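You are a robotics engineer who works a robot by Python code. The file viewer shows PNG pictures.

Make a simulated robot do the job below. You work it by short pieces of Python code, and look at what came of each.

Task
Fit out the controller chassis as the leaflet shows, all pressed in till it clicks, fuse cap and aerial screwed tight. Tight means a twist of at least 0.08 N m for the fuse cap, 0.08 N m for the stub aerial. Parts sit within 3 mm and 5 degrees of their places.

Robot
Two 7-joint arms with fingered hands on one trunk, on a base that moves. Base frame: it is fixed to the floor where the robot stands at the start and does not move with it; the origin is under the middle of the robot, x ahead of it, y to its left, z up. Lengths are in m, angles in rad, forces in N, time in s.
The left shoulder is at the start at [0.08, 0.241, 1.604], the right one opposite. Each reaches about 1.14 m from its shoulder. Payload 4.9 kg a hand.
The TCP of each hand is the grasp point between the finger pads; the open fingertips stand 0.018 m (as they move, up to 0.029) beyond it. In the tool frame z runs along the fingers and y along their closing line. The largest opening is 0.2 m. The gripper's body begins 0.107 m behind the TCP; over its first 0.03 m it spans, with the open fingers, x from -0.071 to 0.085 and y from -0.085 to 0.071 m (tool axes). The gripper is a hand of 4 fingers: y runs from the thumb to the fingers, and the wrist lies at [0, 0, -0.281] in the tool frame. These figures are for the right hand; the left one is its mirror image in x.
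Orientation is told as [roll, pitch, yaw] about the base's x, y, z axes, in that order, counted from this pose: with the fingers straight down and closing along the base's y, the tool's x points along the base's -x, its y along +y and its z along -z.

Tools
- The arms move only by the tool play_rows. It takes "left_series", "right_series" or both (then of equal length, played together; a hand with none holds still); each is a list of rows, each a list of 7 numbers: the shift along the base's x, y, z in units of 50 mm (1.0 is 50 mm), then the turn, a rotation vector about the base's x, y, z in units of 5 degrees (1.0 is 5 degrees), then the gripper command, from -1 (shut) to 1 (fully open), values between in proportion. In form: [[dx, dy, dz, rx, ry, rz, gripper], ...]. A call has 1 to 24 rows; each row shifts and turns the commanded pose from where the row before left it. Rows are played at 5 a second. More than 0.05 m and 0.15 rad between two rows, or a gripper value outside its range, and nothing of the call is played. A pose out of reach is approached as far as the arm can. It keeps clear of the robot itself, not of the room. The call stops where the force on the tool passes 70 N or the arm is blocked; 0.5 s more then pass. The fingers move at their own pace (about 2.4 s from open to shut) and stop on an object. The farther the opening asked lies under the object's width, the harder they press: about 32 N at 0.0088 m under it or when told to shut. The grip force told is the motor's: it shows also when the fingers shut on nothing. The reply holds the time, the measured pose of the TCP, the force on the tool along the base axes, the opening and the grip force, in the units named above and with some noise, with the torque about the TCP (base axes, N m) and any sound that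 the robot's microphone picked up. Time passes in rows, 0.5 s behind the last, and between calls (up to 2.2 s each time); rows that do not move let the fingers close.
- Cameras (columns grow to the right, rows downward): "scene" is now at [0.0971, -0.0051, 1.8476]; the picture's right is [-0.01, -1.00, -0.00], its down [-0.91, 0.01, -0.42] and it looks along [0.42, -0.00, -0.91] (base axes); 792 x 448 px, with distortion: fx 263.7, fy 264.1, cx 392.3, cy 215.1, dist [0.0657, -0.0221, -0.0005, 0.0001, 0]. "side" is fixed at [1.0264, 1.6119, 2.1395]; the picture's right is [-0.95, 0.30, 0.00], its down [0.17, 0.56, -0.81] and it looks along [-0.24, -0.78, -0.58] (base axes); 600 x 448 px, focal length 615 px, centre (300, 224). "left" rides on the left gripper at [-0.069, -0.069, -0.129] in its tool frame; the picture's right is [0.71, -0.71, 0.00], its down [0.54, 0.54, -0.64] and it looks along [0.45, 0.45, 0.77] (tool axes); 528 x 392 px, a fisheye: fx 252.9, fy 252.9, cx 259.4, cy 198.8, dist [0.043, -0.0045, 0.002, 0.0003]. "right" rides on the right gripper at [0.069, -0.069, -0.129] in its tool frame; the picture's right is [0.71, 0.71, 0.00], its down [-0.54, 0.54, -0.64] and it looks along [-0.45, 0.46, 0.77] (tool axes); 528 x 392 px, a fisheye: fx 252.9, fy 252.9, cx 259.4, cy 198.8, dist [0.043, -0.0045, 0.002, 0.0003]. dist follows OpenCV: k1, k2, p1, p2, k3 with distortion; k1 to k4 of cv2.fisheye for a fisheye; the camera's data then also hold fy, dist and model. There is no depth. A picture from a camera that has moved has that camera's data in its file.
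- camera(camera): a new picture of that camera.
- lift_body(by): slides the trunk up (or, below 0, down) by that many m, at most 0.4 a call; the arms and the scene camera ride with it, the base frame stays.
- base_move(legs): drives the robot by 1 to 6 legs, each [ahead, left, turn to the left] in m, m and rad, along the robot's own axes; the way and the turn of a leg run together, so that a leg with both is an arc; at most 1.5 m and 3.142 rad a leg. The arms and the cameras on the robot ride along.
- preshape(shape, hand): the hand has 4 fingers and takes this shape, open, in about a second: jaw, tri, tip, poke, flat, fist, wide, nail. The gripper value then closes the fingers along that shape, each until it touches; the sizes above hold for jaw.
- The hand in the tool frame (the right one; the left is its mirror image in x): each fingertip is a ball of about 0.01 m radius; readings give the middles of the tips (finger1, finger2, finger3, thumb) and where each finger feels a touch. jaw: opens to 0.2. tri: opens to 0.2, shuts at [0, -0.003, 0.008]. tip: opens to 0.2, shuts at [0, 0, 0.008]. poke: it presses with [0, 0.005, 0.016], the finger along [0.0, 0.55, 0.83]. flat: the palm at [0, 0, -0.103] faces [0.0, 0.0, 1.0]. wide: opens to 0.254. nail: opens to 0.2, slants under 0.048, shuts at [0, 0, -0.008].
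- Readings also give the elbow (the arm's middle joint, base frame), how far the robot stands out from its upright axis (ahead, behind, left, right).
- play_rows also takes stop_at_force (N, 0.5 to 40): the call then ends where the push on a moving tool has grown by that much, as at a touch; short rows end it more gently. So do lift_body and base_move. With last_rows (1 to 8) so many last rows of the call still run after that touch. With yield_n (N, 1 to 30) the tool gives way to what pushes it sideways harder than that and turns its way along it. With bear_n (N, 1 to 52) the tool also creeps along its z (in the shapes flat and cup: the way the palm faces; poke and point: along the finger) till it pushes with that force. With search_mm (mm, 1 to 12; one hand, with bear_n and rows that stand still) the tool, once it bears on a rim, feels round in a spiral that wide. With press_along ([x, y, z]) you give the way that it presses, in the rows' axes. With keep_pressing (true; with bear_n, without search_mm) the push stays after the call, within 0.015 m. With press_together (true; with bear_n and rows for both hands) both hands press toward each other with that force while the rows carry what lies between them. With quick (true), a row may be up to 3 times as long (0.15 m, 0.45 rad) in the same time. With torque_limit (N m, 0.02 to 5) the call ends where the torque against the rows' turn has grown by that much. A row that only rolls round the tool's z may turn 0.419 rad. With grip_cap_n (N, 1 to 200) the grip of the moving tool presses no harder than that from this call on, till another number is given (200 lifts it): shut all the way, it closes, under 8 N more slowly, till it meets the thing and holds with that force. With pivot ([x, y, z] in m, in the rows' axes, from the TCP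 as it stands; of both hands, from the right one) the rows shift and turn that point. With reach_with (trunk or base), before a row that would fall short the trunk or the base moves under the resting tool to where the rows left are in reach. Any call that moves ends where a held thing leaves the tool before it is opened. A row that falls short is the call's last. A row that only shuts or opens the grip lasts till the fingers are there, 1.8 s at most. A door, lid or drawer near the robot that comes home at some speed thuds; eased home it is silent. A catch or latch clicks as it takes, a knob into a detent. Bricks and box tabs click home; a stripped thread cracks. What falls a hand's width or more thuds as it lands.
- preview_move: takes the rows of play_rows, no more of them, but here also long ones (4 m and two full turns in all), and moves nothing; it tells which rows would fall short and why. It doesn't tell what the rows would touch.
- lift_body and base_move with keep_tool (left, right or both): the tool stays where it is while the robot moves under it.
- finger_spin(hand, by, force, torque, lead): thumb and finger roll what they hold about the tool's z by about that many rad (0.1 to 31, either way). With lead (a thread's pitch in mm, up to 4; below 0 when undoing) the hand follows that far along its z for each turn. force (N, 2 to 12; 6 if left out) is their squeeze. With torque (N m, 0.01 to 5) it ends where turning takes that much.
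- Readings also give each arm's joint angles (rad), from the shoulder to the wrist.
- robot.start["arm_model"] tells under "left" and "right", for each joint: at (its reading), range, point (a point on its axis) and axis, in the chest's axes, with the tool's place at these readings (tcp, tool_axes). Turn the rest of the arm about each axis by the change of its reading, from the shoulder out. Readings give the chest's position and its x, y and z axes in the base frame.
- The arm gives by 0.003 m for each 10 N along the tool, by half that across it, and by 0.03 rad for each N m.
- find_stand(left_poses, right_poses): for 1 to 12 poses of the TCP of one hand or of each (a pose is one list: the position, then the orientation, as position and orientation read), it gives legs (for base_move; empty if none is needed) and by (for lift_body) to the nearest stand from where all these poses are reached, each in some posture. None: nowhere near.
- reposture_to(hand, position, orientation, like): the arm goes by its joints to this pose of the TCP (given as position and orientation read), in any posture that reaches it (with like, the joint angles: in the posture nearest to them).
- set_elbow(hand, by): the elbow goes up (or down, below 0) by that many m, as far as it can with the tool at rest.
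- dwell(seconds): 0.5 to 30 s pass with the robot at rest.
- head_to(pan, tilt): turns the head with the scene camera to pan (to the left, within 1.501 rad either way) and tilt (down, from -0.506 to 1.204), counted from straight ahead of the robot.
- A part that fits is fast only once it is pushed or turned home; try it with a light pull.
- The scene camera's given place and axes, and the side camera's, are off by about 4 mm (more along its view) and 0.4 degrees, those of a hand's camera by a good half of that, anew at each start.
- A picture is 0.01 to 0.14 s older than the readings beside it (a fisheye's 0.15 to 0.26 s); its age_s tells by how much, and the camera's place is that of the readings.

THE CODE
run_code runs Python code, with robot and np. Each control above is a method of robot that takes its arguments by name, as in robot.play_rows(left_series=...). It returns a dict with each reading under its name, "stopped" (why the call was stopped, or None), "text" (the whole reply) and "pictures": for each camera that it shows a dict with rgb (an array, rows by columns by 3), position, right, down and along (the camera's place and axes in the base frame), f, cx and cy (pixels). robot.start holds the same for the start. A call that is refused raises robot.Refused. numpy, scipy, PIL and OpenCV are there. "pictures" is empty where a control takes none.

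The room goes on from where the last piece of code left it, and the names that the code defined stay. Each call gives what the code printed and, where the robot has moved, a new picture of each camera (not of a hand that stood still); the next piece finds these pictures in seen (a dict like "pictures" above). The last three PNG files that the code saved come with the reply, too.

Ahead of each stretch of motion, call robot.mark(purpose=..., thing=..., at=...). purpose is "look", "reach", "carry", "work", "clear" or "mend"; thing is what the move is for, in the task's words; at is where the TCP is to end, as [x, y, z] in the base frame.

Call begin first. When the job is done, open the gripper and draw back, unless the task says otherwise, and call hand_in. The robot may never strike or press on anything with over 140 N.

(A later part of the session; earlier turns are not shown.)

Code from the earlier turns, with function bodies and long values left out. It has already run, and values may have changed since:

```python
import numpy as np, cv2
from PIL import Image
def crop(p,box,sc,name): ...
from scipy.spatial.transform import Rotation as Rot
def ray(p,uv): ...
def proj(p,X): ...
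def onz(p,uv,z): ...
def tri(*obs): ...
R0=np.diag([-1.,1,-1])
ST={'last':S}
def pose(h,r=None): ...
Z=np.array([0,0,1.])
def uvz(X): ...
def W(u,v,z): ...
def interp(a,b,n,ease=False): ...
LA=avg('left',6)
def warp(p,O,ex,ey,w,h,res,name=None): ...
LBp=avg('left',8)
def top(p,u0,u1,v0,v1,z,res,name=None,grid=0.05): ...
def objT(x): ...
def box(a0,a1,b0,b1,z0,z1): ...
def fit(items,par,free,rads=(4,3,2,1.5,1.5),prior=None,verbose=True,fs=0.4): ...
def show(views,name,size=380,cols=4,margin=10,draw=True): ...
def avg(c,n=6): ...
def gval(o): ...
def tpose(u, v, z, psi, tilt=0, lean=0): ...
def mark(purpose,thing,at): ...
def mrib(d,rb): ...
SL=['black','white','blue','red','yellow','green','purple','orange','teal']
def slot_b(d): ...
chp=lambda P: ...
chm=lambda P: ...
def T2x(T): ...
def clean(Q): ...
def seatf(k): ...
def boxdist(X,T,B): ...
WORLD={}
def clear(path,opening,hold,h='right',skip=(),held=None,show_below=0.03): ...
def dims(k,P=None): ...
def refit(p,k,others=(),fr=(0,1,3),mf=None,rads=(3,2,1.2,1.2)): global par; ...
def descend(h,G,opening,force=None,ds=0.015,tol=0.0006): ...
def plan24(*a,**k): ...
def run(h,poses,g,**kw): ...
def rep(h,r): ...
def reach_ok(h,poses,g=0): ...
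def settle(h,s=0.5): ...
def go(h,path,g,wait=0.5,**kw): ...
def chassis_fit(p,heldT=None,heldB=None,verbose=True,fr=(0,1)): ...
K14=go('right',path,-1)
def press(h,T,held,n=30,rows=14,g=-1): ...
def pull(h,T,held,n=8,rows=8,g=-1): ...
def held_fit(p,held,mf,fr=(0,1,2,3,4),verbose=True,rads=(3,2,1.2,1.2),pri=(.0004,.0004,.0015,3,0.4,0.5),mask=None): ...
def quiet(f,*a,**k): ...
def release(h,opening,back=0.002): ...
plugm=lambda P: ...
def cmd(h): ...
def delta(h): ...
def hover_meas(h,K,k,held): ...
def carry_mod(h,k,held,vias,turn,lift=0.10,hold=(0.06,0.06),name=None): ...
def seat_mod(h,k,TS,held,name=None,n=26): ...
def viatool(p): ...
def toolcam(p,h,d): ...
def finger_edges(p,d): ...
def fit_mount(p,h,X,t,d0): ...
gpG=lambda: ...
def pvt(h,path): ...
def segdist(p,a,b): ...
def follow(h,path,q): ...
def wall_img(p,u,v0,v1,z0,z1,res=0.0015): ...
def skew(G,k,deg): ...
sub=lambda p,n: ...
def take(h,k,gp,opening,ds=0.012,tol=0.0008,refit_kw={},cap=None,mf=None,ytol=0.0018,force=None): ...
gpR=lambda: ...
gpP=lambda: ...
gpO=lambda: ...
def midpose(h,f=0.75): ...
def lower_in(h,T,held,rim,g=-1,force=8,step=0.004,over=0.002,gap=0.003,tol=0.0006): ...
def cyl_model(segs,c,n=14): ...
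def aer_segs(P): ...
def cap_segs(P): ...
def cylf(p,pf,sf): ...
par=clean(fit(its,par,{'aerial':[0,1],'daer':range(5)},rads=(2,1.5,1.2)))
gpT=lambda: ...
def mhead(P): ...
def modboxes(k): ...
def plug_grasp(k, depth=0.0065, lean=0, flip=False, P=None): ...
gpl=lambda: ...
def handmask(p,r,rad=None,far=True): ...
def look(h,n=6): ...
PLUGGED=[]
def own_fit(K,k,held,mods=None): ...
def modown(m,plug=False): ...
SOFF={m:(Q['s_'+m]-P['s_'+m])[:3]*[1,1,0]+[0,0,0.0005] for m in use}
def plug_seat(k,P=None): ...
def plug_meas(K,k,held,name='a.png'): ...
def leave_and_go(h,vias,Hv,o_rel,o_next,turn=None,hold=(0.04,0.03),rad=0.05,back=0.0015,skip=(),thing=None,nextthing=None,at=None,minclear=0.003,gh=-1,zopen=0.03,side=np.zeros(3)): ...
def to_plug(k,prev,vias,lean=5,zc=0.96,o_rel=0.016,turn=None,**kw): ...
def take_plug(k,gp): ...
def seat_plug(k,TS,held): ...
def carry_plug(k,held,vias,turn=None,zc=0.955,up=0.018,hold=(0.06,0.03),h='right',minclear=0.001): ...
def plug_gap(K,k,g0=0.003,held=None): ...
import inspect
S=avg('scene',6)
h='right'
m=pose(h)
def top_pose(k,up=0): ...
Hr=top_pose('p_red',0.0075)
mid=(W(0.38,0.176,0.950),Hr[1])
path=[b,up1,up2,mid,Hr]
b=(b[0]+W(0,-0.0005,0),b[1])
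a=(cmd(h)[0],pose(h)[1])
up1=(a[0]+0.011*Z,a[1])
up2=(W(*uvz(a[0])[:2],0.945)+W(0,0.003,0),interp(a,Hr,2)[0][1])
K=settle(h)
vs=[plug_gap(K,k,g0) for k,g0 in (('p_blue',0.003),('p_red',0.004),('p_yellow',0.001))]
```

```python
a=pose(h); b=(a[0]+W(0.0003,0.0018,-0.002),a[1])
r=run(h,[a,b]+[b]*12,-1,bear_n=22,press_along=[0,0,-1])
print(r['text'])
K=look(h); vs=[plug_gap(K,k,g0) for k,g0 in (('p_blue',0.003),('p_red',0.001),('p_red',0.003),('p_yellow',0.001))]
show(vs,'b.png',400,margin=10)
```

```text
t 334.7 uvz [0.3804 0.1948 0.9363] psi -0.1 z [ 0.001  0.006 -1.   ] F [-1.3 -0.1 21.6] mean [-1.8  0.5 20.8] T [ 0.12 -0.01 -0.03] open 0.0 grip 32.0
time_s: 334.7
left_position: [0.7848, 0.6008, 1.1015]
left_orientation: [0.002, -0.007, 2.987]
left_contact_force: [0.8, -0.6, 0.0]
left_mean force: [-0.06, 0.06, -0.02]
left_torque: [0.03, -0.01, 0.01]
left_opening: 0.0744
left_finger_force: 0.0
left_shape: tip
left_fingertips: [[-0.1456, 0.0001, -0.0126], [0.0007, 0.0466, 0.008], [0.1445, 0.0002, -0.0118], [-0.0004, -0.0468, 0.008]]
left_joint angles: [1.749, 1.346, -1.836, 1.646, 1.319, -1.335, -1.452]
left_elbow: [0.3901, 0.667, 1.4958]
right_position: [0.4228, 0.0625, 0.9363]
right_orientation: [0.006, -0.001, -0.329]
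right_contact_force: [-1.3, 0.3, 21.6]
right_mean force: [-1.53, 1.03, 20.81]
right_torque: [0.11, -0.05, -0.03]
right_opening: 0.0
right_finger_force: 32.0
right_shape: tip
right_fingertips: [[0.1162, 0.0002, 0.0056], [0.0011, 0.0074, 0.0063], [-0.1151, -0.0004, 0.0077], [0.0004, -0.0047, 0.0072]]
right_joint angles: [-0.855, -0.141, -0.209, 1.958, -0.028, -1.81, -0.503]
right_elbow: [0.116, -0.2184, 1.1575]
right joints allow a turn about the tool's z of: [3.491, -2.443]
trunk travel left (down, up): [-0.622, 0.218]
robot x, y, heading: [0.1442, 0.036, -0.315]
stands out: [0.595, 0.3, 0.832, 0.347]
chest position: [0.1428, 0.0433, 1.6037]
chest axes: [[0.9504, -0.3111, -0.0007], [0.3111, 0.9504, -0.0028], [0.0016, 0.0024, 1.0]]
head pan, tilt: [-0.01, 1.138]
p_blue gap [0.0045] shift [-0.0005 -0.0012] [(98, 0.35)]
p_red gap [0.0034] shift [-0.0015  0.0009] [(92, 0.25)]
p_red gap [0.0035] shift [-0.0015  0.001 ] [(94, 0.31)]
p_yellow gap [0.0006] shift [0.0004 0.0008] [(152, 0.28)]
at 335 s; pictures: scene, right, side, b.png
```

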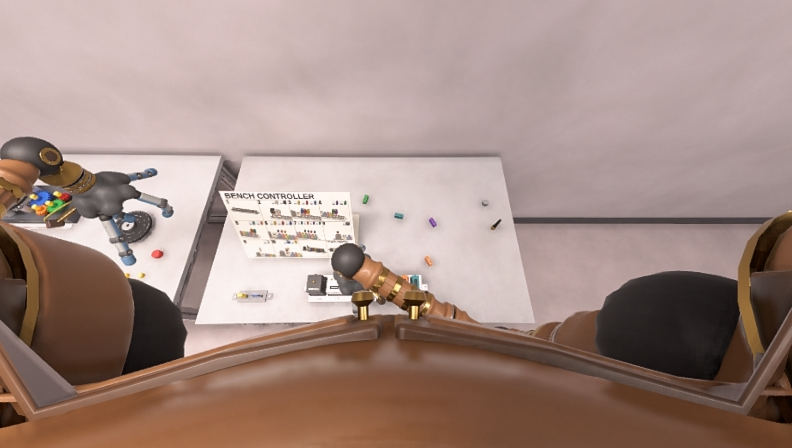

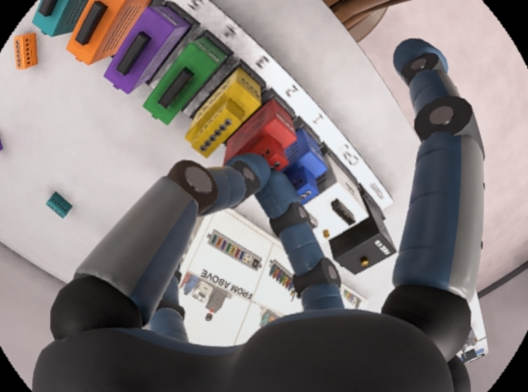

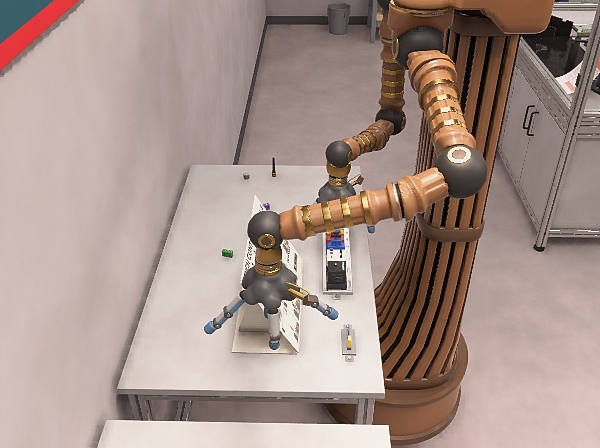

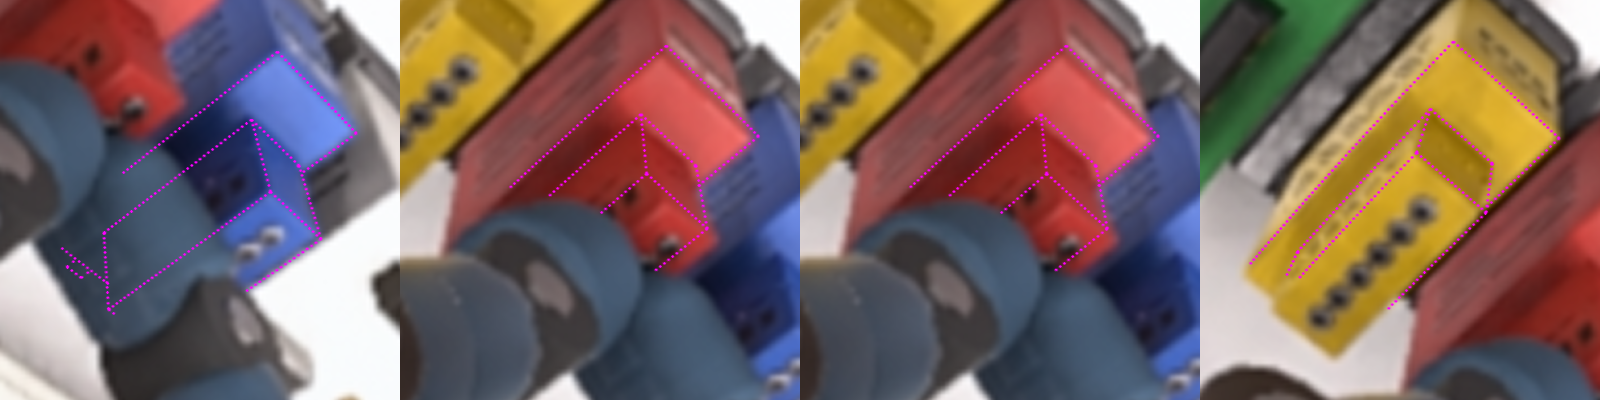

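```python
K=avg('right',16); KR1=K
im=crop(K,(190,70,330,210),7,'a.png')
print(K.keys())
```

```text
dict_keys(['position', 'right', 'down', 'along', 'f', 'cx', 'cy', 'fy', 'dist', 'model', 'age_s', 'rgb', 'sdpos', 'raw', 'cam'])
at 335 s; pictures: a.png
```

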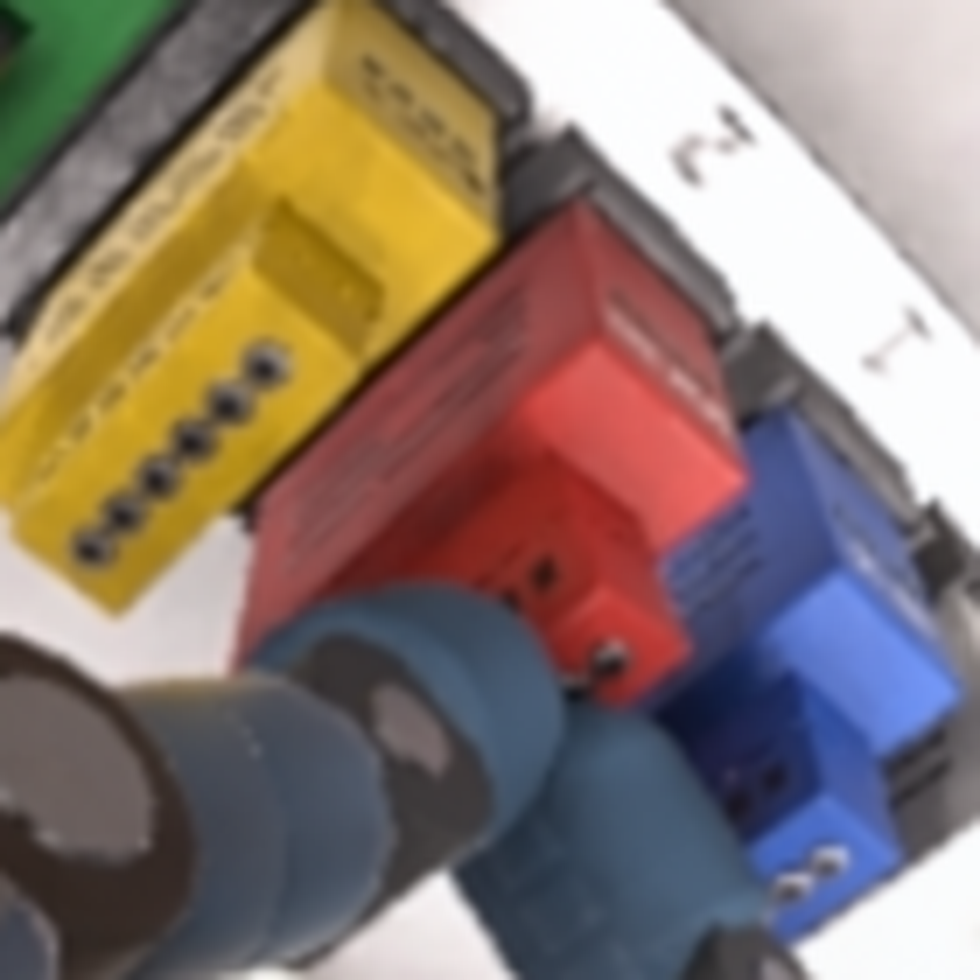

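```python
def tipz(h='right',n=8):
    zs=[]
    for i in range(n):
        r=robot.camera(camera=h)
        if h+'_position' not in r: break
        p=np.array(r[h+'_position']); zs.append([p[2]]+[p[2]-r[h+'_fingertips'][j][2] for j in (1,3)])
    return np.mean(zs,0) if zs else None
print('before',tipz())
a=pose(h)
r=run(h,[a]*10,-1,bear_n=34,press_along=[0,0,-1])
print('after',tipz(), r.get('heard'), r['right_fingertips'])
K=look(h,12); crop(K,(190,70,330,210),7,'a.png'); KR2=K
vs=[plug_gap(K,k,g0) for k,g0 in (('p_red',0.001),('p_red',0.004))]
```

```text
before None
t 336.8 uvz [0.3815 0.1954 0.9348] psi -0.1 z [ 0.003  0.006 -1.   ] F [-3.9 -1.7 35.7] mean [-2.8 -1.3 32.7] T [0.12 0.03 0.04] open 0.0 grip 32.2
after None None [[0.1162, 0.0002, 0.0056], [0.0011, 0.0074, 0.0063], [-0.1151, -0.0004, 0.0077], [0.0004, -0.0047, 0.0072]]
p_red gap [0.0033] shift [-0.0006  0.0007] [(98, 0.38)]
p_red gap [0.0034] shift [-0.0006  0.0007] [(98, 0.36)]
at 337 s; pictures: scene, side, a.png
```

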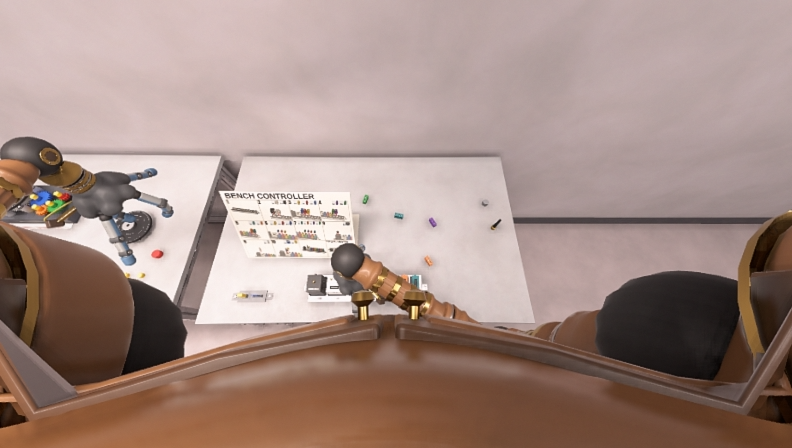

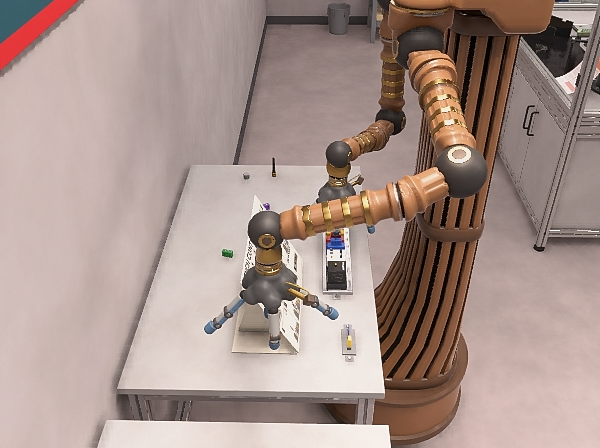

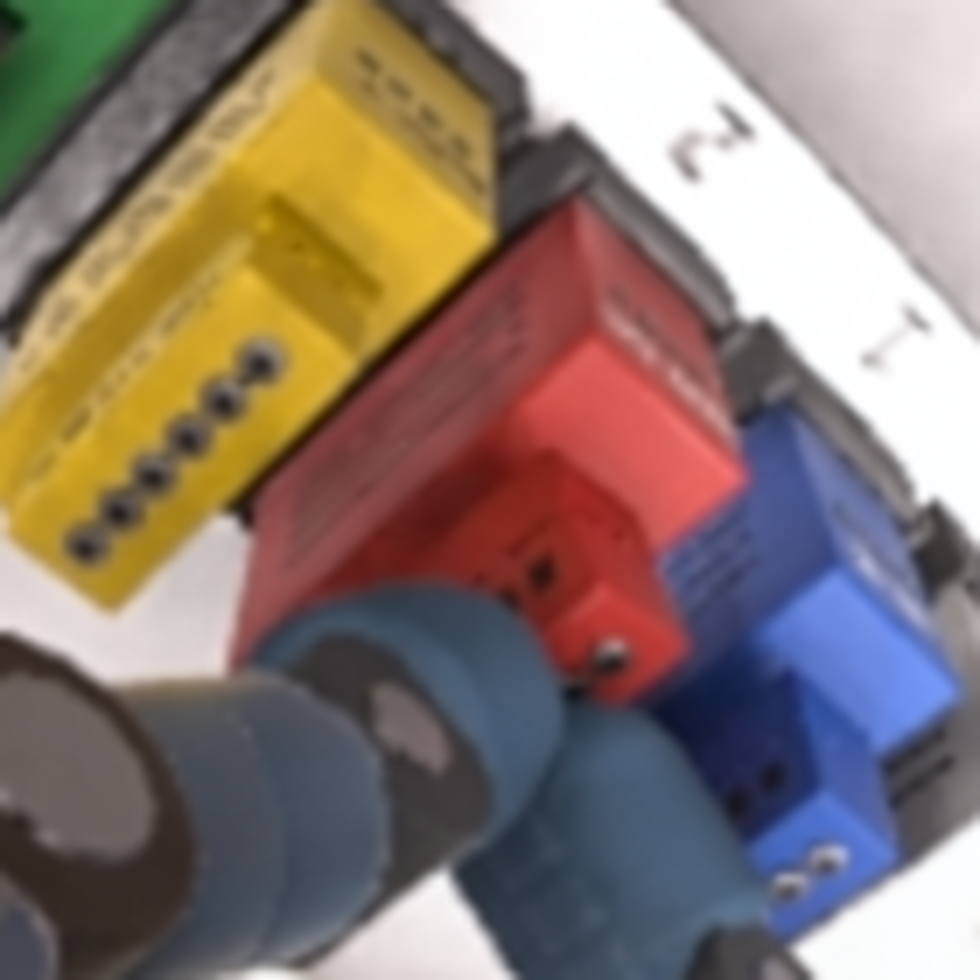

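```python
pics=[n for n,v in globals().items() if isinstance(v,dict) and 'rgb' in v and 'position' in v]
for n in pics:
    p=globals()[n]
    print(n,p.get('cam'),uvz(p['position']).round(3),end=' | ')
print()
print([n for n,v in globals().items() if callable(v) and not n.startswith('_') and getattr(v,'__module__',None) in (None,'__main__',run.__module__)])
print(ST.keys())
```

```text
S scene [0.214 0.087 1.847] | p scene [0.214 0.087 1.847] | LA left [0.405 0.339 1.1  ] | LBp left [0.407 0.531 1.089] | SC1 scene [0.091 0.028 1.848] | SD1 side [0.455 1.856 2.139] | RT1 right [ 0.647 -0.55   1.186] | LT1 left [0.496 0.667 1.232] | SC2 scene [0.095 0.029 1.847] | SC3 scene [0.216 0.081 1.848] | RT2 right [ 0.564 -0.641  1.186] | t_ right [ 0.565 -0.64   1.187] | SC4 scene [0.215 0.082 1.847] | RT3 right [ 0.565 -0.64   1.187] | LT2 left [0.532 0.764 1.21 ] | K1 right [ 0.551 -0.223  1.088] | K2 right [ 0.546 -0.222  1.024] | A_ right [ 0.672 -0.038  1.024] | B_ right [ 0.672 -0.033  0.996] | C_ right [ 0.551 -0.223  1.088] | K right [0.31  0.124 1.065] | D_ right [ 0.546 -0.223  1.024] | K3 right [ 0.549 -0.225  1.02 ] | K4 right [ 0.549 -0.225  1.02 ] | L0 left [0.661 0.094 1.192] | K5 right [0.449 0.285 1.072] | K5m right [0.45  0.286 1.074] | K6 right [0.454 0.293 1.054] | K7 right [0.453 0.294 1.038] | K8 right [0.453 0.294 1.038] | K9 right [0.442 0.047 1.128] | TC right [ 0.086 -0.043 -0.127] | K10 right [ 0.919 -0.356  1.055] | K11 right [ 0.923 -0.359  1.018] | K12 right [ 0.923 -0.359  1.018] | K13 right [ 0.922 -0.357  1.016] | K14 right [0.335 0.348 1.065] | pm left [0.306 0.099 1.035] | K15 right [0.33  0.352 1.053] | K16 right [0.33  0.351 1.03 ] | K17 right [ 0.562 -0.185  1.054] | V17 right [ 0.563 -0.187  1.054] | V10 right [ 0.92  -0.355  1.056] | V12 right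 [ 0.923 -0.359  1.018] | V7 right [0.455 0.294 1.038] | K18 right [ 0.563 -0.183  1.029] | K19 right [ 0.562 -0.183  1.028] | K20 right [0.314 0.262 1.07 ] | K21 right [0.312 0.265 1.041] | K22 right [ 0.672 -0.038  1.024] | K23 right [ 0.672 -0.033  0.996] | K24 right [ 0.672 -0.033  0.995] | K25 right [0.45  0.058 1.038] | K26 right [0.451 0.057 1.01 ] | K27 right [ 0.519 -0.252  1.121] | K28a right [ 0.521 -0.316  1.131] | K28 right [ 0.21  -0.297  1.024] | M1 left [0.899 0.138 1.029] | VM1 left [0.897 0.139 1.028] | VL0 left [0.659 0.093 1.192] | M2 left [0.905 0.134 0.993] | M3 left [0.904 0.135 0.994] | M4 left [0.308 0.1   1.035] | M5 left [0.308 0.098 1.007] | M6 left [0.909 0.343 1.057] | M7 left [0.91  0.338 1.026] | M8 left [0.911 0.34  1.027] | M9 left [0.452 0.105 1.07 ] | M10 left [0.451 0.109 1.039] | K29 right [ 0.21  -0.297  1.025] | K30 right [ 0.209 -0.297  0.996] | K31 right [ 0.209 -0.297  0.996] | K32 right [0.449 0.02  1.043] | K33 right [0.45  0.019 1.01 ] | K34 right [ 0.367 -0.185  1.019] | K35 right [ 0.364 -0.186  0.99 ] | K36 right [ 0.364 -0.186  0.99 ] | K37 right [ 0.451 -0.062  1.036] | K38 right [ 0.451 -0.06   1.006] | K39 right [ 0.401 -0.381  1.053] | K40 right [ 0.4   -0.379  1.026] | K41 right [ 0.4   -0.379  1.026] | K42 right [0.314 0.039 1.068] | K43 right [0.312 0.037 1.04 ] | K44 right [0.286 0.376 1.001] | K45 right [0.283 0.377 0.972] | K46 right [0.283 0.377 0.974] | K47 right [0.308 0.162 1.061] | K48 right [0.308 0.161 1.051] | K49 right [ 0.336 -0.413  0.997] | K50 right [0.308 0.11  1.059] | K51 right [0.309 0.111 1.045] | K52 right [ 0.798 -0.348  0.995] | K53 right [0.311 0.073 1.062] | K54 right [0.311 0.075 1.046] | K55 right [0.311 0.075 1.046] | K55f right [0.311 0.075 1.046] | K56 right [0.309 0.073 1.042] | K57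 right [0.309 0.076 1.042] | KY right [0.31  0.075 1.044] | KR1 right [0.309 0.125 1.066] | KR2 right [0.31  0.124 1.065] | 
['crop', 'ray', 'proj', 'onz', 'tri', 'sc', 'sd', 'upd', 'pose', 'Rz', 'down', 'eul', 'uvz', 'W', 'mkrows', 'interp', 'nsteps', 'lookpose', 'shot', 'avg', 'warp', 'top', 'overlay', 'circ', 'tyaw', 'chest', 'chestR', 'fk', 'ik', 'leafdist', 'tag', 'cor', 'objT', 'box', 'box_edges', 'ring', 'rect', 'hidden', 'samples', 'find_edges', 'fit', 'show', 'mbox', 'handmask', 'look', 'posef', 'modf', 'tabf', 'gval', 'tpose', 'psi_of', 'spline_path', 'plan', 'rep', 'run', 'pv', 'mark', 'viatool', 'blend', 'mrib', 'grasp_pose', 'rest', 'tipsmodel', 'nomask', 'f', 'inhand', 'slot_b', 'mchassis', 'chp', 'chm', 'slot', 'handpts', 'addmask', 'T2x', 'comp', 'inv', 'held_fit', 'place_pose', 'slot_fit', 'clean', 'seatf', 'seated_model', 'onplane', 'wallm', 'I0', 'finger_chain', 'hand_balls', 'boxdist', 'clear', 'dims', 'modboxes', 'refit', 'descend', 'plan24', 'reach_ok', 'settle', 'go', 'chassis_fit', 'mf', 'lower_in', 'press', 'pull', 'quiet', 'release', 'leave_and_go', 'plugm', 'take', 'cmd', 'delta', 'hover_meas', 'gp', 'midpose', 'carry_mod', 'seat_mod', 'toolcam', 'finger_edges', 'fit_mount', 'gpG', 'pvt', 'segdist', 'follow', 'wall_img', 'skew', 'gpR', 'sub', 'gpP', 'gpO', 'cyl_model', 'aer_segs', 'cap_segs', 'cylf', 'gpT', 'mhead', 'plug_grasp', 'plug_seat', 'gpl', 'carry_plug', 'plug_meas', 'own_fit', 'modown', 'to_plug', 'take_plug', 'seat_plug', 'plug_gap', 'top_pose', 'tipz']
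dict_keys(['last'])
at 337 s; pictures: none, as the robot has not moved
```

```python
def patch(p,X,half=35,sc=6):
    c=proj(p,X); x0,y0=int(round(c[0]-half)),int(round(c[1]-half))
    im=Image.fromarray(np.clip(p['rgb'],0,255).astype(np.uint8)).crop((x0,y0,x0+2*half,y0+2*half)).resize((2*half*sc,2*half*sc),Image.BICUBIC)
    return im,(x0,y0)
def sheet(ims,name,cols=3):
    w=max(i.width for i in ims); hh=max(i.height for i in ims); rows=(len(ims)+cols-1)//cols
    o=Image.new('RGB',(w*cols,hh*rows),'white')
    for j,i in enumerate(ims): o.paste(i,((j%cols)*w,(j//cols)*hh))
    o.save(name)
ims=[]
for n in ['K48','K50','K51','K53','KY','KR2']:
    im,o=patch(globals()[n],W(0.368,0.21,0.91),45,5); ims.append(im); print(n,o)
sheet(ims,'a.png')
```

```text
K48 (204, 104)
K50 (241, 124)
K51 (243, 136)
K53 (270, 145)
KY (272, 159)
KR2 (241, 122)
at 337 s; pictures: a.png
```

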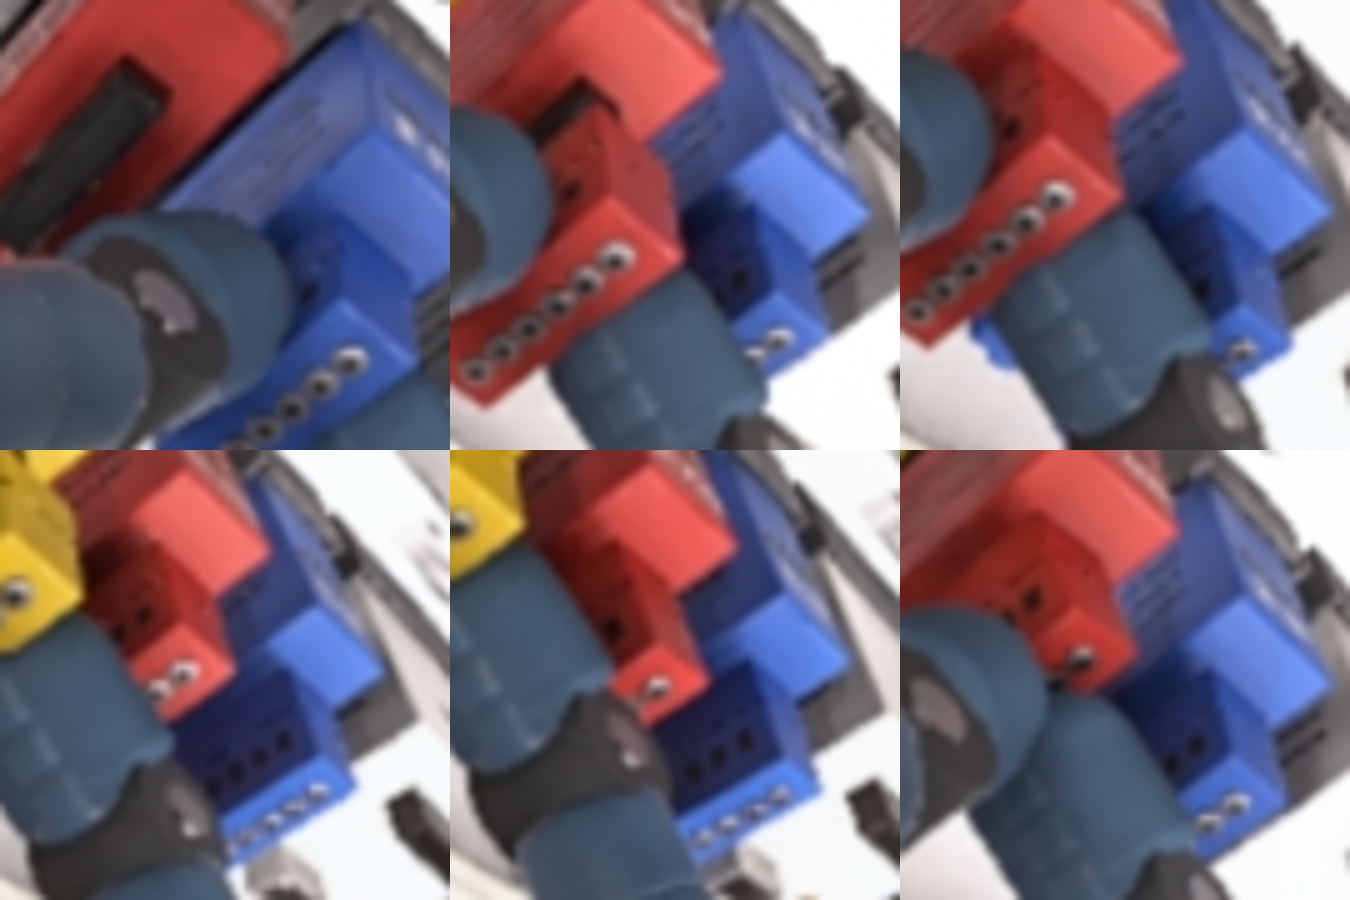

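```python
org={'K48':((0,0),(204,104)),'K50':((450,0),(241,124)),'K51':((900,0),(243,136)),'K53':((0,450),(270,145)),'KY':((450,450),(272,159)),'KR2':((900,450),(241,122))}
def px(n,xy): t,o=org[n]; return np.array([o[0]+(xy[0]-t[0])/5-0.5,o[1]+(xy[1]-t[1])/5-0.5])
obs={'blue':{'K50':((867,213),(827,333)),'K51':((1332,211),(1294,341)),'K53':((383,667),(356,792)),'KY':((851,658),(820,789)),'KR2':((1328,686),(1286,801))},
     'red':{'K51':((1183,62),(1121,193)),'K53':((270,551),(235,667)),'KY':((737,543),(708,678)),'KR2':((1177,529),(1139,654))}}
for m,ob in obs.items():
    L=[]
    for n,(a_,b_) in ob.items():
        p=dict(globals()[n]); X=onz(p,px(n,a_),0.8965); p['position']=p['position']-X
        L.append((p,px(n,b_)))
        d=ray(p,px(n,b_))
        Xu=p['position']+d*((0.0285-0.01775)-uvz(p['position'])[0])/uvz(d)[0]; Xv=p['position']+d*(-(0.0118-0.0069)-uvz(p['position'])[1])/uvz(d)[1]
        print(m,n,'corner',uvz(X).round(4),'z by u',Xu[2].round(4),'z by v',Xv[2].round(4))
    X,res=tri(*L); print(m,uvz(X).round(4),res)
```

```text
blue K50 corner [0.3496 0.2406 0.8965] z by u 0.0264 z by v 0.0236
blue K51 corner [0.3495 0.2416 0.8965] z by u 0.0251 z by v 0.024
blue K53 corner [0.3504 0.2425 0.8965] z by u 0.0305 z by v 0.026
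blue KY corner [0.3493 0.2437 0.8965] z by u 0.0284 z by v 0.0248
blue KR2 corner [0.3503 0.2415 0.8965] z by u 0.0247 z by v 0.0246
blue [ 0.0112 -0.0061  0.0258] [array([0.3, 0.7]), array([-0.4,  1. ]), array([ 0.4, -1.5]), array([ 0.7, -0.3]), array([-1.2,  0.4])]
red K51 corner [0.349  0.203  0.8965] z by u 0.0259 z by v 0.0233
red K53 corner [0.3503 0.2043 0.8965] z by u 0.0249 z by v 0.024
red KY corner [0.3497 0.2061 0.8965] z by u 0.024 z by v 0.0258
red KR2 corner [0.3499 0.2027 0.8965] z by u 0.0225 z by v 0.0321
red [0.0127 0.0002 0.0193] [array([3.2, 1.3]), array([0.7, 0.5]), array([-1.2, -1. ]), array([-2.6, -0.9])]
at 337 s; pictures: none, as the robot has not moved
```

```python
a=pose(h); print('cmd',uvz(cmd(h)[0]))
b=(a[0]+W(-0.001,-0.0035,0),a[1])
r=run(h,[a,a]+interp(a,b,4)+[b]*6,-1,bear_n=22,press_along=[0,0,-1])
print(r.get('heard'), r['right_fingertips'],r.get('right_touch'))
K=look(h,12); crop(K,(190,70,330,210),7,'a.png'); KR3=K
vs=[plug_gap(K,k,g0) for k,g0 in (('p_red',0.001),('p_red',0.004))]
show(vs,'b.png',400,margin=10)
```

```text
cmd [0.3798 0.1943 0.922 ]
t 339.3 uvz [0.3788 0.1921 0.9351] psi -0.3 z [ 0.003  0.006 -1.   ] F [-0.5 -1.6 22.4] mean [-0.5 -0.1 21.6] T [ 0.09 -0.02  0.02] open 0.0 grip 32.2
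None [[0.1162, 0.0002, 0.0056], [0.0011, 0.0074, 0.0063], [-0.1151, -0.0004, 0.0077], [-0.0004, -0.0048, 0.0082]] None
p_red gap [-0.0001] shift [-0.0014  0.0013] [(87, 0.31)]
p_red gap [0.0002] shift [-0.0015  0.0013] [(90, 0.35)]
at 339 s; pictures: scene, right, side, a.png, b.png
```

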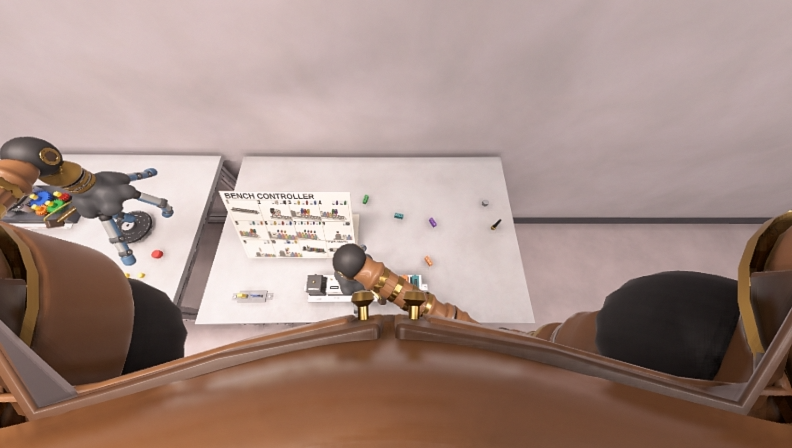

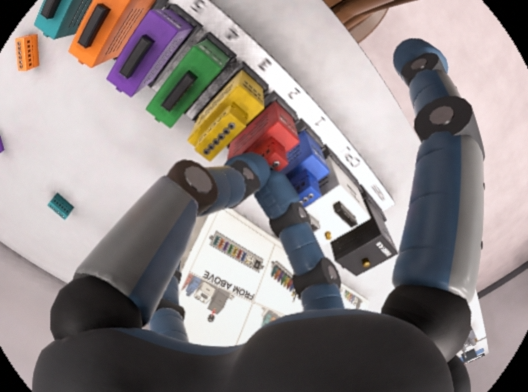

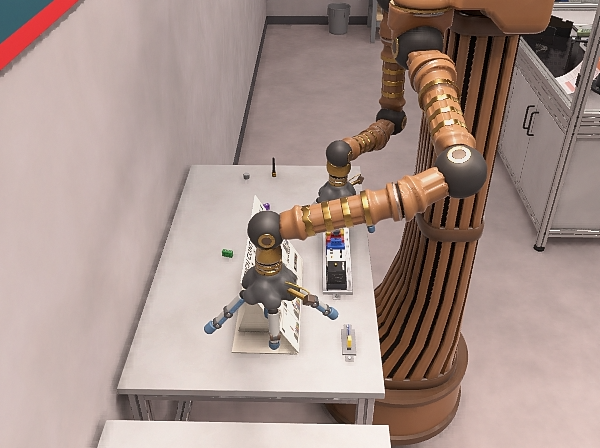

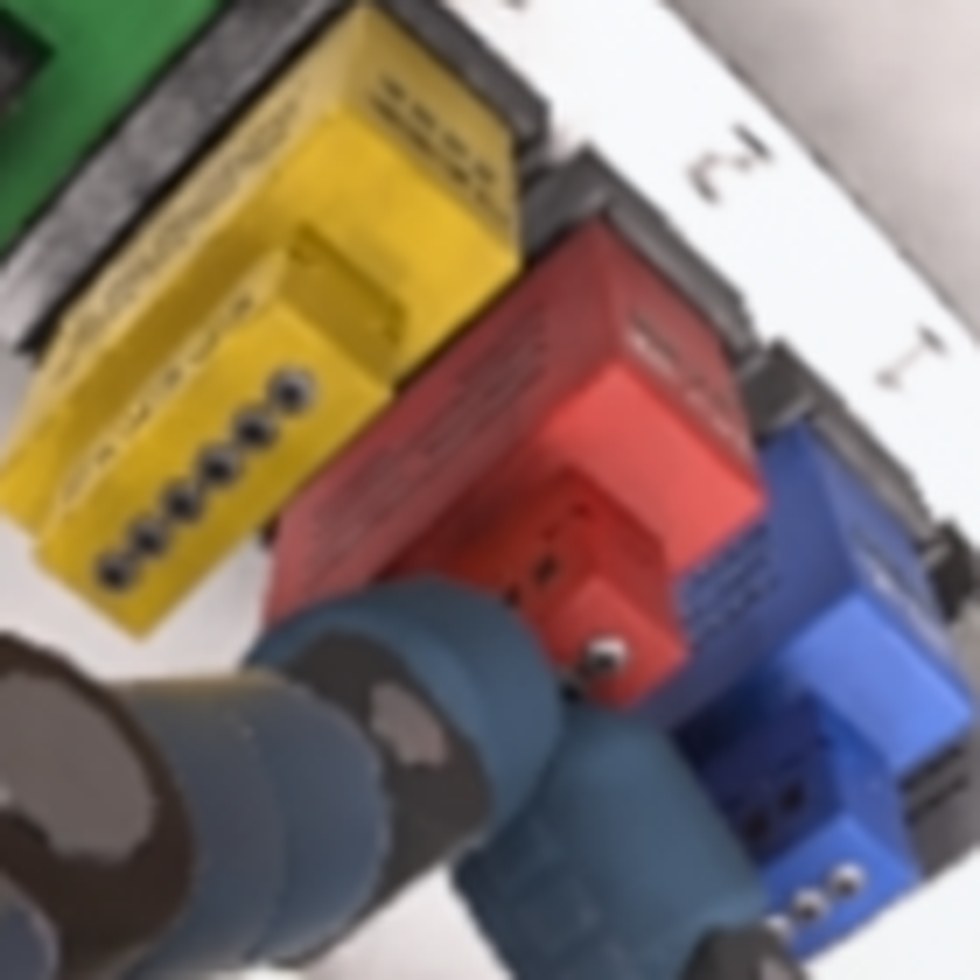

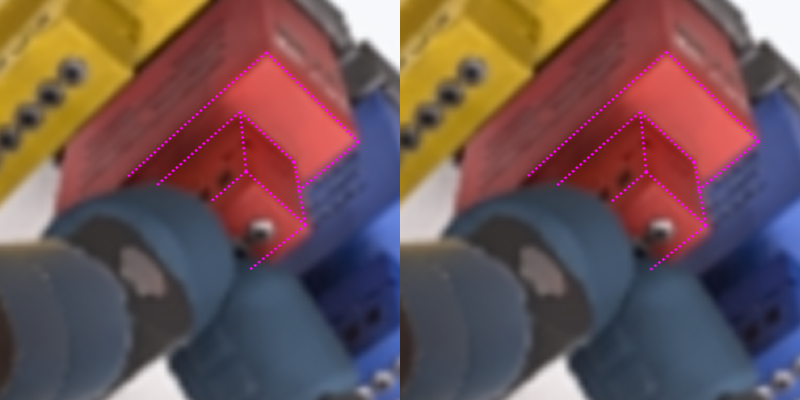

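```python
bs=slot_b(par['dch'])[0]
def scene_occ(mods,plugs):
    Bx=[]
    for m in mods:
        i=SL.index(m); d=dims(m); Bx.append(box(-d[0]/2,d[0]/2,-d[1]/2,d[1]/2,0,d[2])+np.array([0,bs[i],0.0017]))
        if m in plugs: Bx.append(plugm(par)[1][0]+np.array([0,bs[i],0.0617+0.001]))
    return Bx
def heights(n,mods,plugs,test):
    p=viatool(globals()[n]); occ=scene_occ(mods,plugs)
    def cm(P):
        E,Bx=chm(P); return E,Bx+occ
    q=clean(fit([(p,chp,cm)],par,{'chassis':[0,1]},rads=(3,2,1.2),verbose=False)); sh=q['chassis'][:2]-par['chassis'][:2]
    out=[]
    for m in test:
        i=SL.index(m)
        def mf(P):
            e,bx=mrib(P['dmod'],P['drib']); oc=[B-np.array([0,bs[i],0.0017]) for B in scene_occ([x for x in mods if x!=m],plugs)]
            if m in plugs: oc.append(plugm(par)[1][0]+np.array([0,0,0.061]))
            return [(a,b) for a,b in e if min(a[2],b[2])>0.03],bx+oc
        P=dict(q,h=T2x(seatf(m)(q))); P['h'][1]+=SOFF[m][1]
        try:
            w=fit([(p,lambda P:objT(P['h']),mf)],P,{'h':[1,2]},rads=(3,2,1.2),verbose=False); out.append('%s dz %.1f dv %.1f (%d)'%(m,(w['h'][2]-P['h'][2])*1e3,(w['h'][1]-P['h'][1])*1e3,w['_res'][0][0]))
        except Exception as e: out.append(m+' -')
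    print(n,'shift',(sh*1e3).round(1),' | '.join(out))
allm=list(SL); io=SL[2:]
heights('K42',SL[:-1],[],io[:-1])
heights('K47',allm,[],io[1:]); heights('K50',allm,['blue'],io); heights('K53',allm,['blue','red'],io); heights('KY',allm,['blue','red','yellow'],io); heights('KR3',allm,['blue','red','yellow'],io)
heights('K37',SL[:7],[],io[:5]);heights('K38',SL[:7],[],io[:5]); heights('K32',SL[:5],[],io[:3]); 
```

```text
K42 shift [-0.1  0.5] blue dz 0.4 dv 1.8 (13) | red dz 1.5 dv 1.4 (41) | yellow dz -15.8 dv 11.6 (44) | green dz 1.3 dv 0.4 (102) | purple dz 0.6 dv 0.5 (106) | orange dz 1.9 dv 0.0 (108)
K47 shift [ 1.2 -0.1] red dz 0.2 dv 0.4 (71) | yellow dz 0.3 dv 0.6 (107) | green dz 0.4 dv 0.6 (112) | purple dz -0.5 dv 0.0 (82) | orange dz 0.6 dv 1.1 (49) | teal -
K50 shift [-0.4  0. ] blue dz -1.3 dv -0.1 (55) | red dz -0.5 dv 0.9 (46) | yellow dz -1.0 dv 0.4 (74) | green dz 0.7 dv -0.1 (109) | purple dz 0.0 dv 0.0 (115) | orange dz 1.1 dv 0.0 (83) | teal dz 0.5 dv -0.4 (36)
K53 shift [0.5 0.8] blue dz -0.9 dv 1.6 (25) | red dz -2.0 dv 4.0 (49) | yellow dz -1.1 dv 1.5 (46) | green dz 1.4 dv 0.2 (75) | purple dz 0.9 dv 0.3 (112) | orange dz 2.0 dv 0.3 (117) | teal dz 1.3 dv -0.4 (80)
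KY shift [-0.1  0.1] blue dz -2.5 dv 1.2 (24) | red dz -0.2 dv -1.8 (39) | yellow dz -1.9 dv 2.0 (37) | green dz 0.2 dv -0.4 (71) | purple dz -0.2 dv -0.2 (104) | orange dz 0.8 dv -0.0 (123) | teal dz 0.2 dv -0.6 (81)
KR3 shift [-1.3  0.3] blue dz -1.1 dv -0.2 (39) | red dz 1.1 dv 0.7 (43) | yellow dz -0.7 dv 1.1 (62) | green dz 0.4 dv 0.0 (109) | purple dz -0.7 dv 0.4 (112) | orange dz 0.6 dv 0.2 (79) | teal dz -0.3 dv -0.3 (41)
K37 shift [ 0.8 -0.1] blue dz 1.7 dv -2.1 (43) | red dz 1.3 dv -0.6 (59) | yellow dz 1.5 dv -0.4 (67) | green dz 1.0 dv -0.1 (63) | purple dz 6.0 dv -5.1 (45)
K38 shift [ 0.6 -0.5] blue dz 44.0 dv -115.1 (9) | red dz 1.0 dv -1.0 (38) | yellow dz 1.4 dv -0.7 (67) | green dz 0.5 dv -0.5 (78) | purple dz 1.2 dv -0.4 (74)
K32 shift [ 0.3 -0.3] blue dz 1.2 dv -1.0 (54) | red dz 1.5 dv 0.3 (71) | yellow dz -2.9 dv 2.8 (49)
at 339 s; pictures: none, as the robot has not moved
```

```python
o,R=plug_seat('p_blue'); Tb=(o+0.0035*Z,R); WORLD['p_blue']=(Tb,modboxes('p_blue'))
def grasp_at(T,depth,lean):
    o,R=T; ballc=o+R@np.array([0,0,par['dplug'][2]-depth]); Rt=R@Rot.from_rotvec(np.radians([lean,0,0])).as_matrix()@R0
    return ballc-Rt@np.array([0,0,0.008]),Rt
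for lean in (0,-5,-8):
  for dep in (0.004,0.006):
    G=grasp_at(Tb,dep,lean); print(lean,dep,uvz(G[0])); clear([G],0.019,False,skip=['p_blue'],show_below=0.012); clear([(G[0]-0.004*Z,G[1])],0.008,True,skip=['p_blue'],show_below=0.012)
Tr=plug_seat('p_red')
for dep in (0.003,0.005):
    G=grasp_at(Tr,dep,0); print('red',dep); clear([G],0.017,False,skip=['p_red'],show_below=0.012); clear([G],0.008,True,skip=['p_red'],show_below=0.012)
```

```text
0 0.004 [0.3803 0.2324 0.9252]
clear: {'p_red': 0.0015, 'white': 0.0097, 'red': 0.0098, 'blue': 0.0105}
clear: {'p_red': 0.0035, 'blue': 0.0037, 'red': 0.011, 'white': 0.0116}
0 0.006 [0.3803 0.2324 0.9232]
clear: {'p_red': 0.0004, 'white': 0.0084, 'red': 0.0086, 'blue': 0.0093}
clear: {'p_red': 0.0022, 'blue': 0.0025, 'red': 0.0094, 'white': 0.01}
-5 0.004 [0.3803 0.2331 0.9252]
clear: {'p_red': 0.0028, 'white': 0.0086, 'blue': 0.0094, 'red': 0.011}
clear: {'blue': 0.0029, 'p_red': 0.0052, 'white': 0.0105}
-5 0.006 [0.3803 0.2331 0.9232]
clear: {'p_red': 0.0019, 'white': 0.0074, 'blue': 0.0083, 'red': 0.0097}
clear: {'blue': 0.0018, 'p_red': 0.0043, 'white': 0.0091, 'red': 0.0104}
-8 0.004 [0.3803 0.2335 0.9251]
clear: {'p_red': 0.0038, 'white': 0.0081, 'blue': 0.0087, 'red': 0.0118}
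clear: {'blue': 0.0024, 'p_red': 0.0063, 'white': 0.0098}
-8 0.006 [0.3803 0.2335 0.9231]
clear: {'p_red': 0.0028, 'white': 0.0069, 'blue': 0.0077, 'red': 0.0104}
clear: {'blue': 0.0014, 'p_red': 0.0053, 'white': 0.0086, 'red': 0.0111}
red 0.003
clear: {'p_yellow': -0.0017, 'p_blue': -0.0012, 'red': 0.0064, 'yellow': 0.0073, 'blue': 0.011}
clear: {'p_yellow': 0.0014, 'p_blue': 0.0022, 'red': 0.0033, 'yellow': 0.011}
red 0.005
clear: {'p_yellow': -0.0031, 'p_blue': -0.002, 'red': 0.0052, 'yellow': 0.0062, 'blue': 0.0093}
clear: {'p_yellow': 0.0002, 'p_blue': 0.0009, 'red': 0.0018, 'yellow': 0.0094}
at 339 s; pictures: none, as the robot has not moved
```

```python
G=grasp_at(Tb,0.005,-5); Hv=(G[0]+0.019*Z,G[1])
m=pose(h); a=(cmd(h)[0],m[1]); print(uvz(a[0]))
p1=(W(*uvz(a[0])[:2],0.941),a[1]); p2=(W(0.38,0.200,0.949),interp(a,Hv,4)[0][1]); p3=(W(0.3803,0.222,0.950),interp(a,Hv,4)[2][1]); p4=(Hv[0]+0.003*Z,Hv[1])
path=[a,p1,p2,p3,p4,Hv,Hv]
clear(path[1:],0.02,False,show_below=0.03); clear(path[1:],0.02,True,show_below=0.03)
assert reach_ok(h,path)
mark('mend','blue plug',G[0])
r=run(h,path,[-1,gval(0.02),gval(0.02),gval(0.02),gval(0.02),gval(0.02)])
K=settle(h); KB1=K; print(uvz(pose(h)[0]),uvz(cmd(h)[0]))
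vs=[plug_gap(K,k,g0) for k,g0 in (('p_blue',0.003),('p_red',0.001),('p_yellow',0.001))]
show(vs,'b.png',400,margin=10)
```

```text
[0.3787 0.1908 0.927 ]
clear: {'p_yellow': 0.0076, 'p_blue': 0.0079, 'p_red': 0.0095, 'yellow': 0.0207, 'red': 0.0217, 'leaflet': 0.0228, 'white': 0.023, 'blue': 0.0235}
clear: {'p_yellow': 0.0076, 'p_blue': 0.0079, 'p_red': 0.0095, 'yellow': 0.0207, 'red': 0.0217, 'white': 0.023, 'blue': 0.0235}
t 340.9 uvz [0.3823 0.2331 0.9441] psi 0.1 z [-0.001 -0.096 -0.995] F [ 1.2 -0.   0.2] mean None T [ 0.02 -0.02 -0.02] open 0.0207 grip 0.1
[0.3823 0.233  0.9441] [0.3804 0.2327 0.9428]
p_blue gap [0.0037] shift [-0.0011 -0.0009] [(115, 0.31)]
p_red gap [0.0047] shift [-0.0013  0.0017] [(163, 0.41)]
p_yellow gap [0.0049] shift [-0.0009  0.0015] [(199, 0.33)]
at 341 s; pictures: scene, right, side, b.png
```

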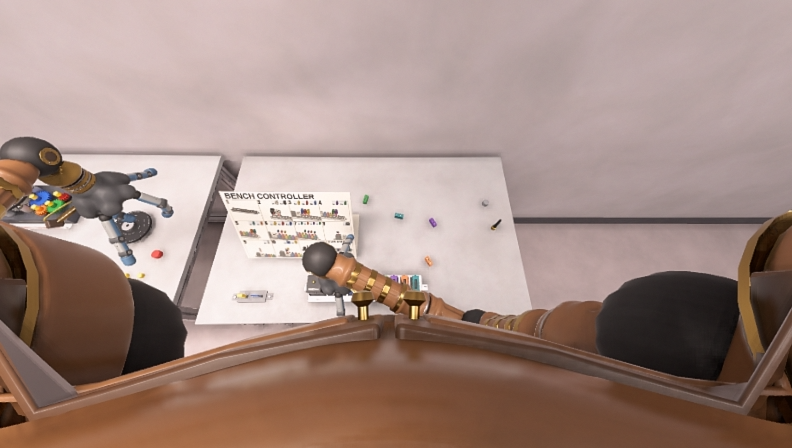

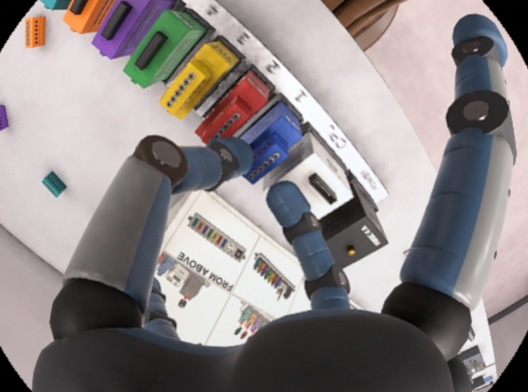

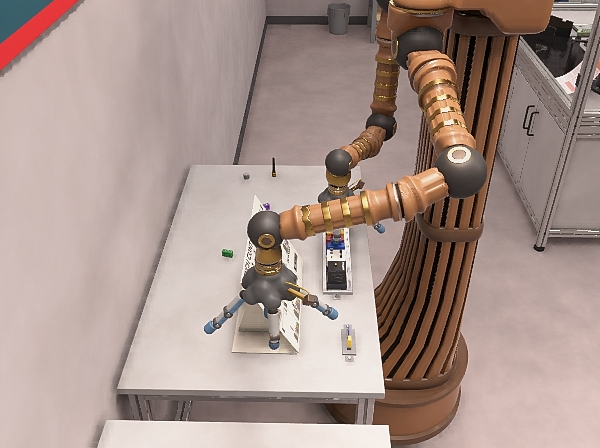

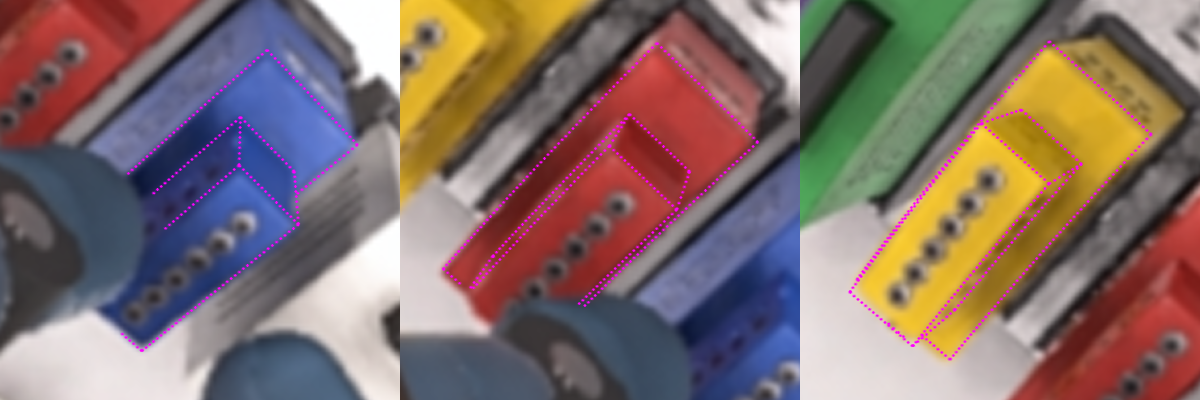

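```python
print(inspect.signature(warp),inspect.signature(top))
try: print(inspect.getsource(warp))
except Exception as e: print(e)
Image.fromarray(LA['rgb']).resize((1056,784),Image.LANCZOS).save('a.png')
Image.fromarray(LBp['rgb']).resize((1056,784),Image.LANCZOS).save('b.png')
Image.fromarray(K14['rgb']).resize((1056,784),Image.LANCZOS).save('c.png')
```

```text
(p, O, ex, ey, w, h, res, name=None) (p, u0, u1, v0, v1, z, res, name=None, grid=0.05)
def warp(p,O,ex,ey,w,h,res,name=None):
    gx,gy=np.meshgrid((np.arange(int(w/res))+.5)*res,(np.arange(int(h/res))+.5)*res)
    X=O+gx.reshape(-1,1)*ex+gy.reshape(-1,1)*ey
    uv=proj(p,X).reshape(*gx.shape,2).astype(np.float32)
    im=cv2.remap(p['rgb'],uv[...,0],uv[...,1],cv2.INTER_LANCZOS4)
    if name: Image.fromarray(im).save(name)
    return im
at 341 s; pictures: a.png, b.png, c.png
```

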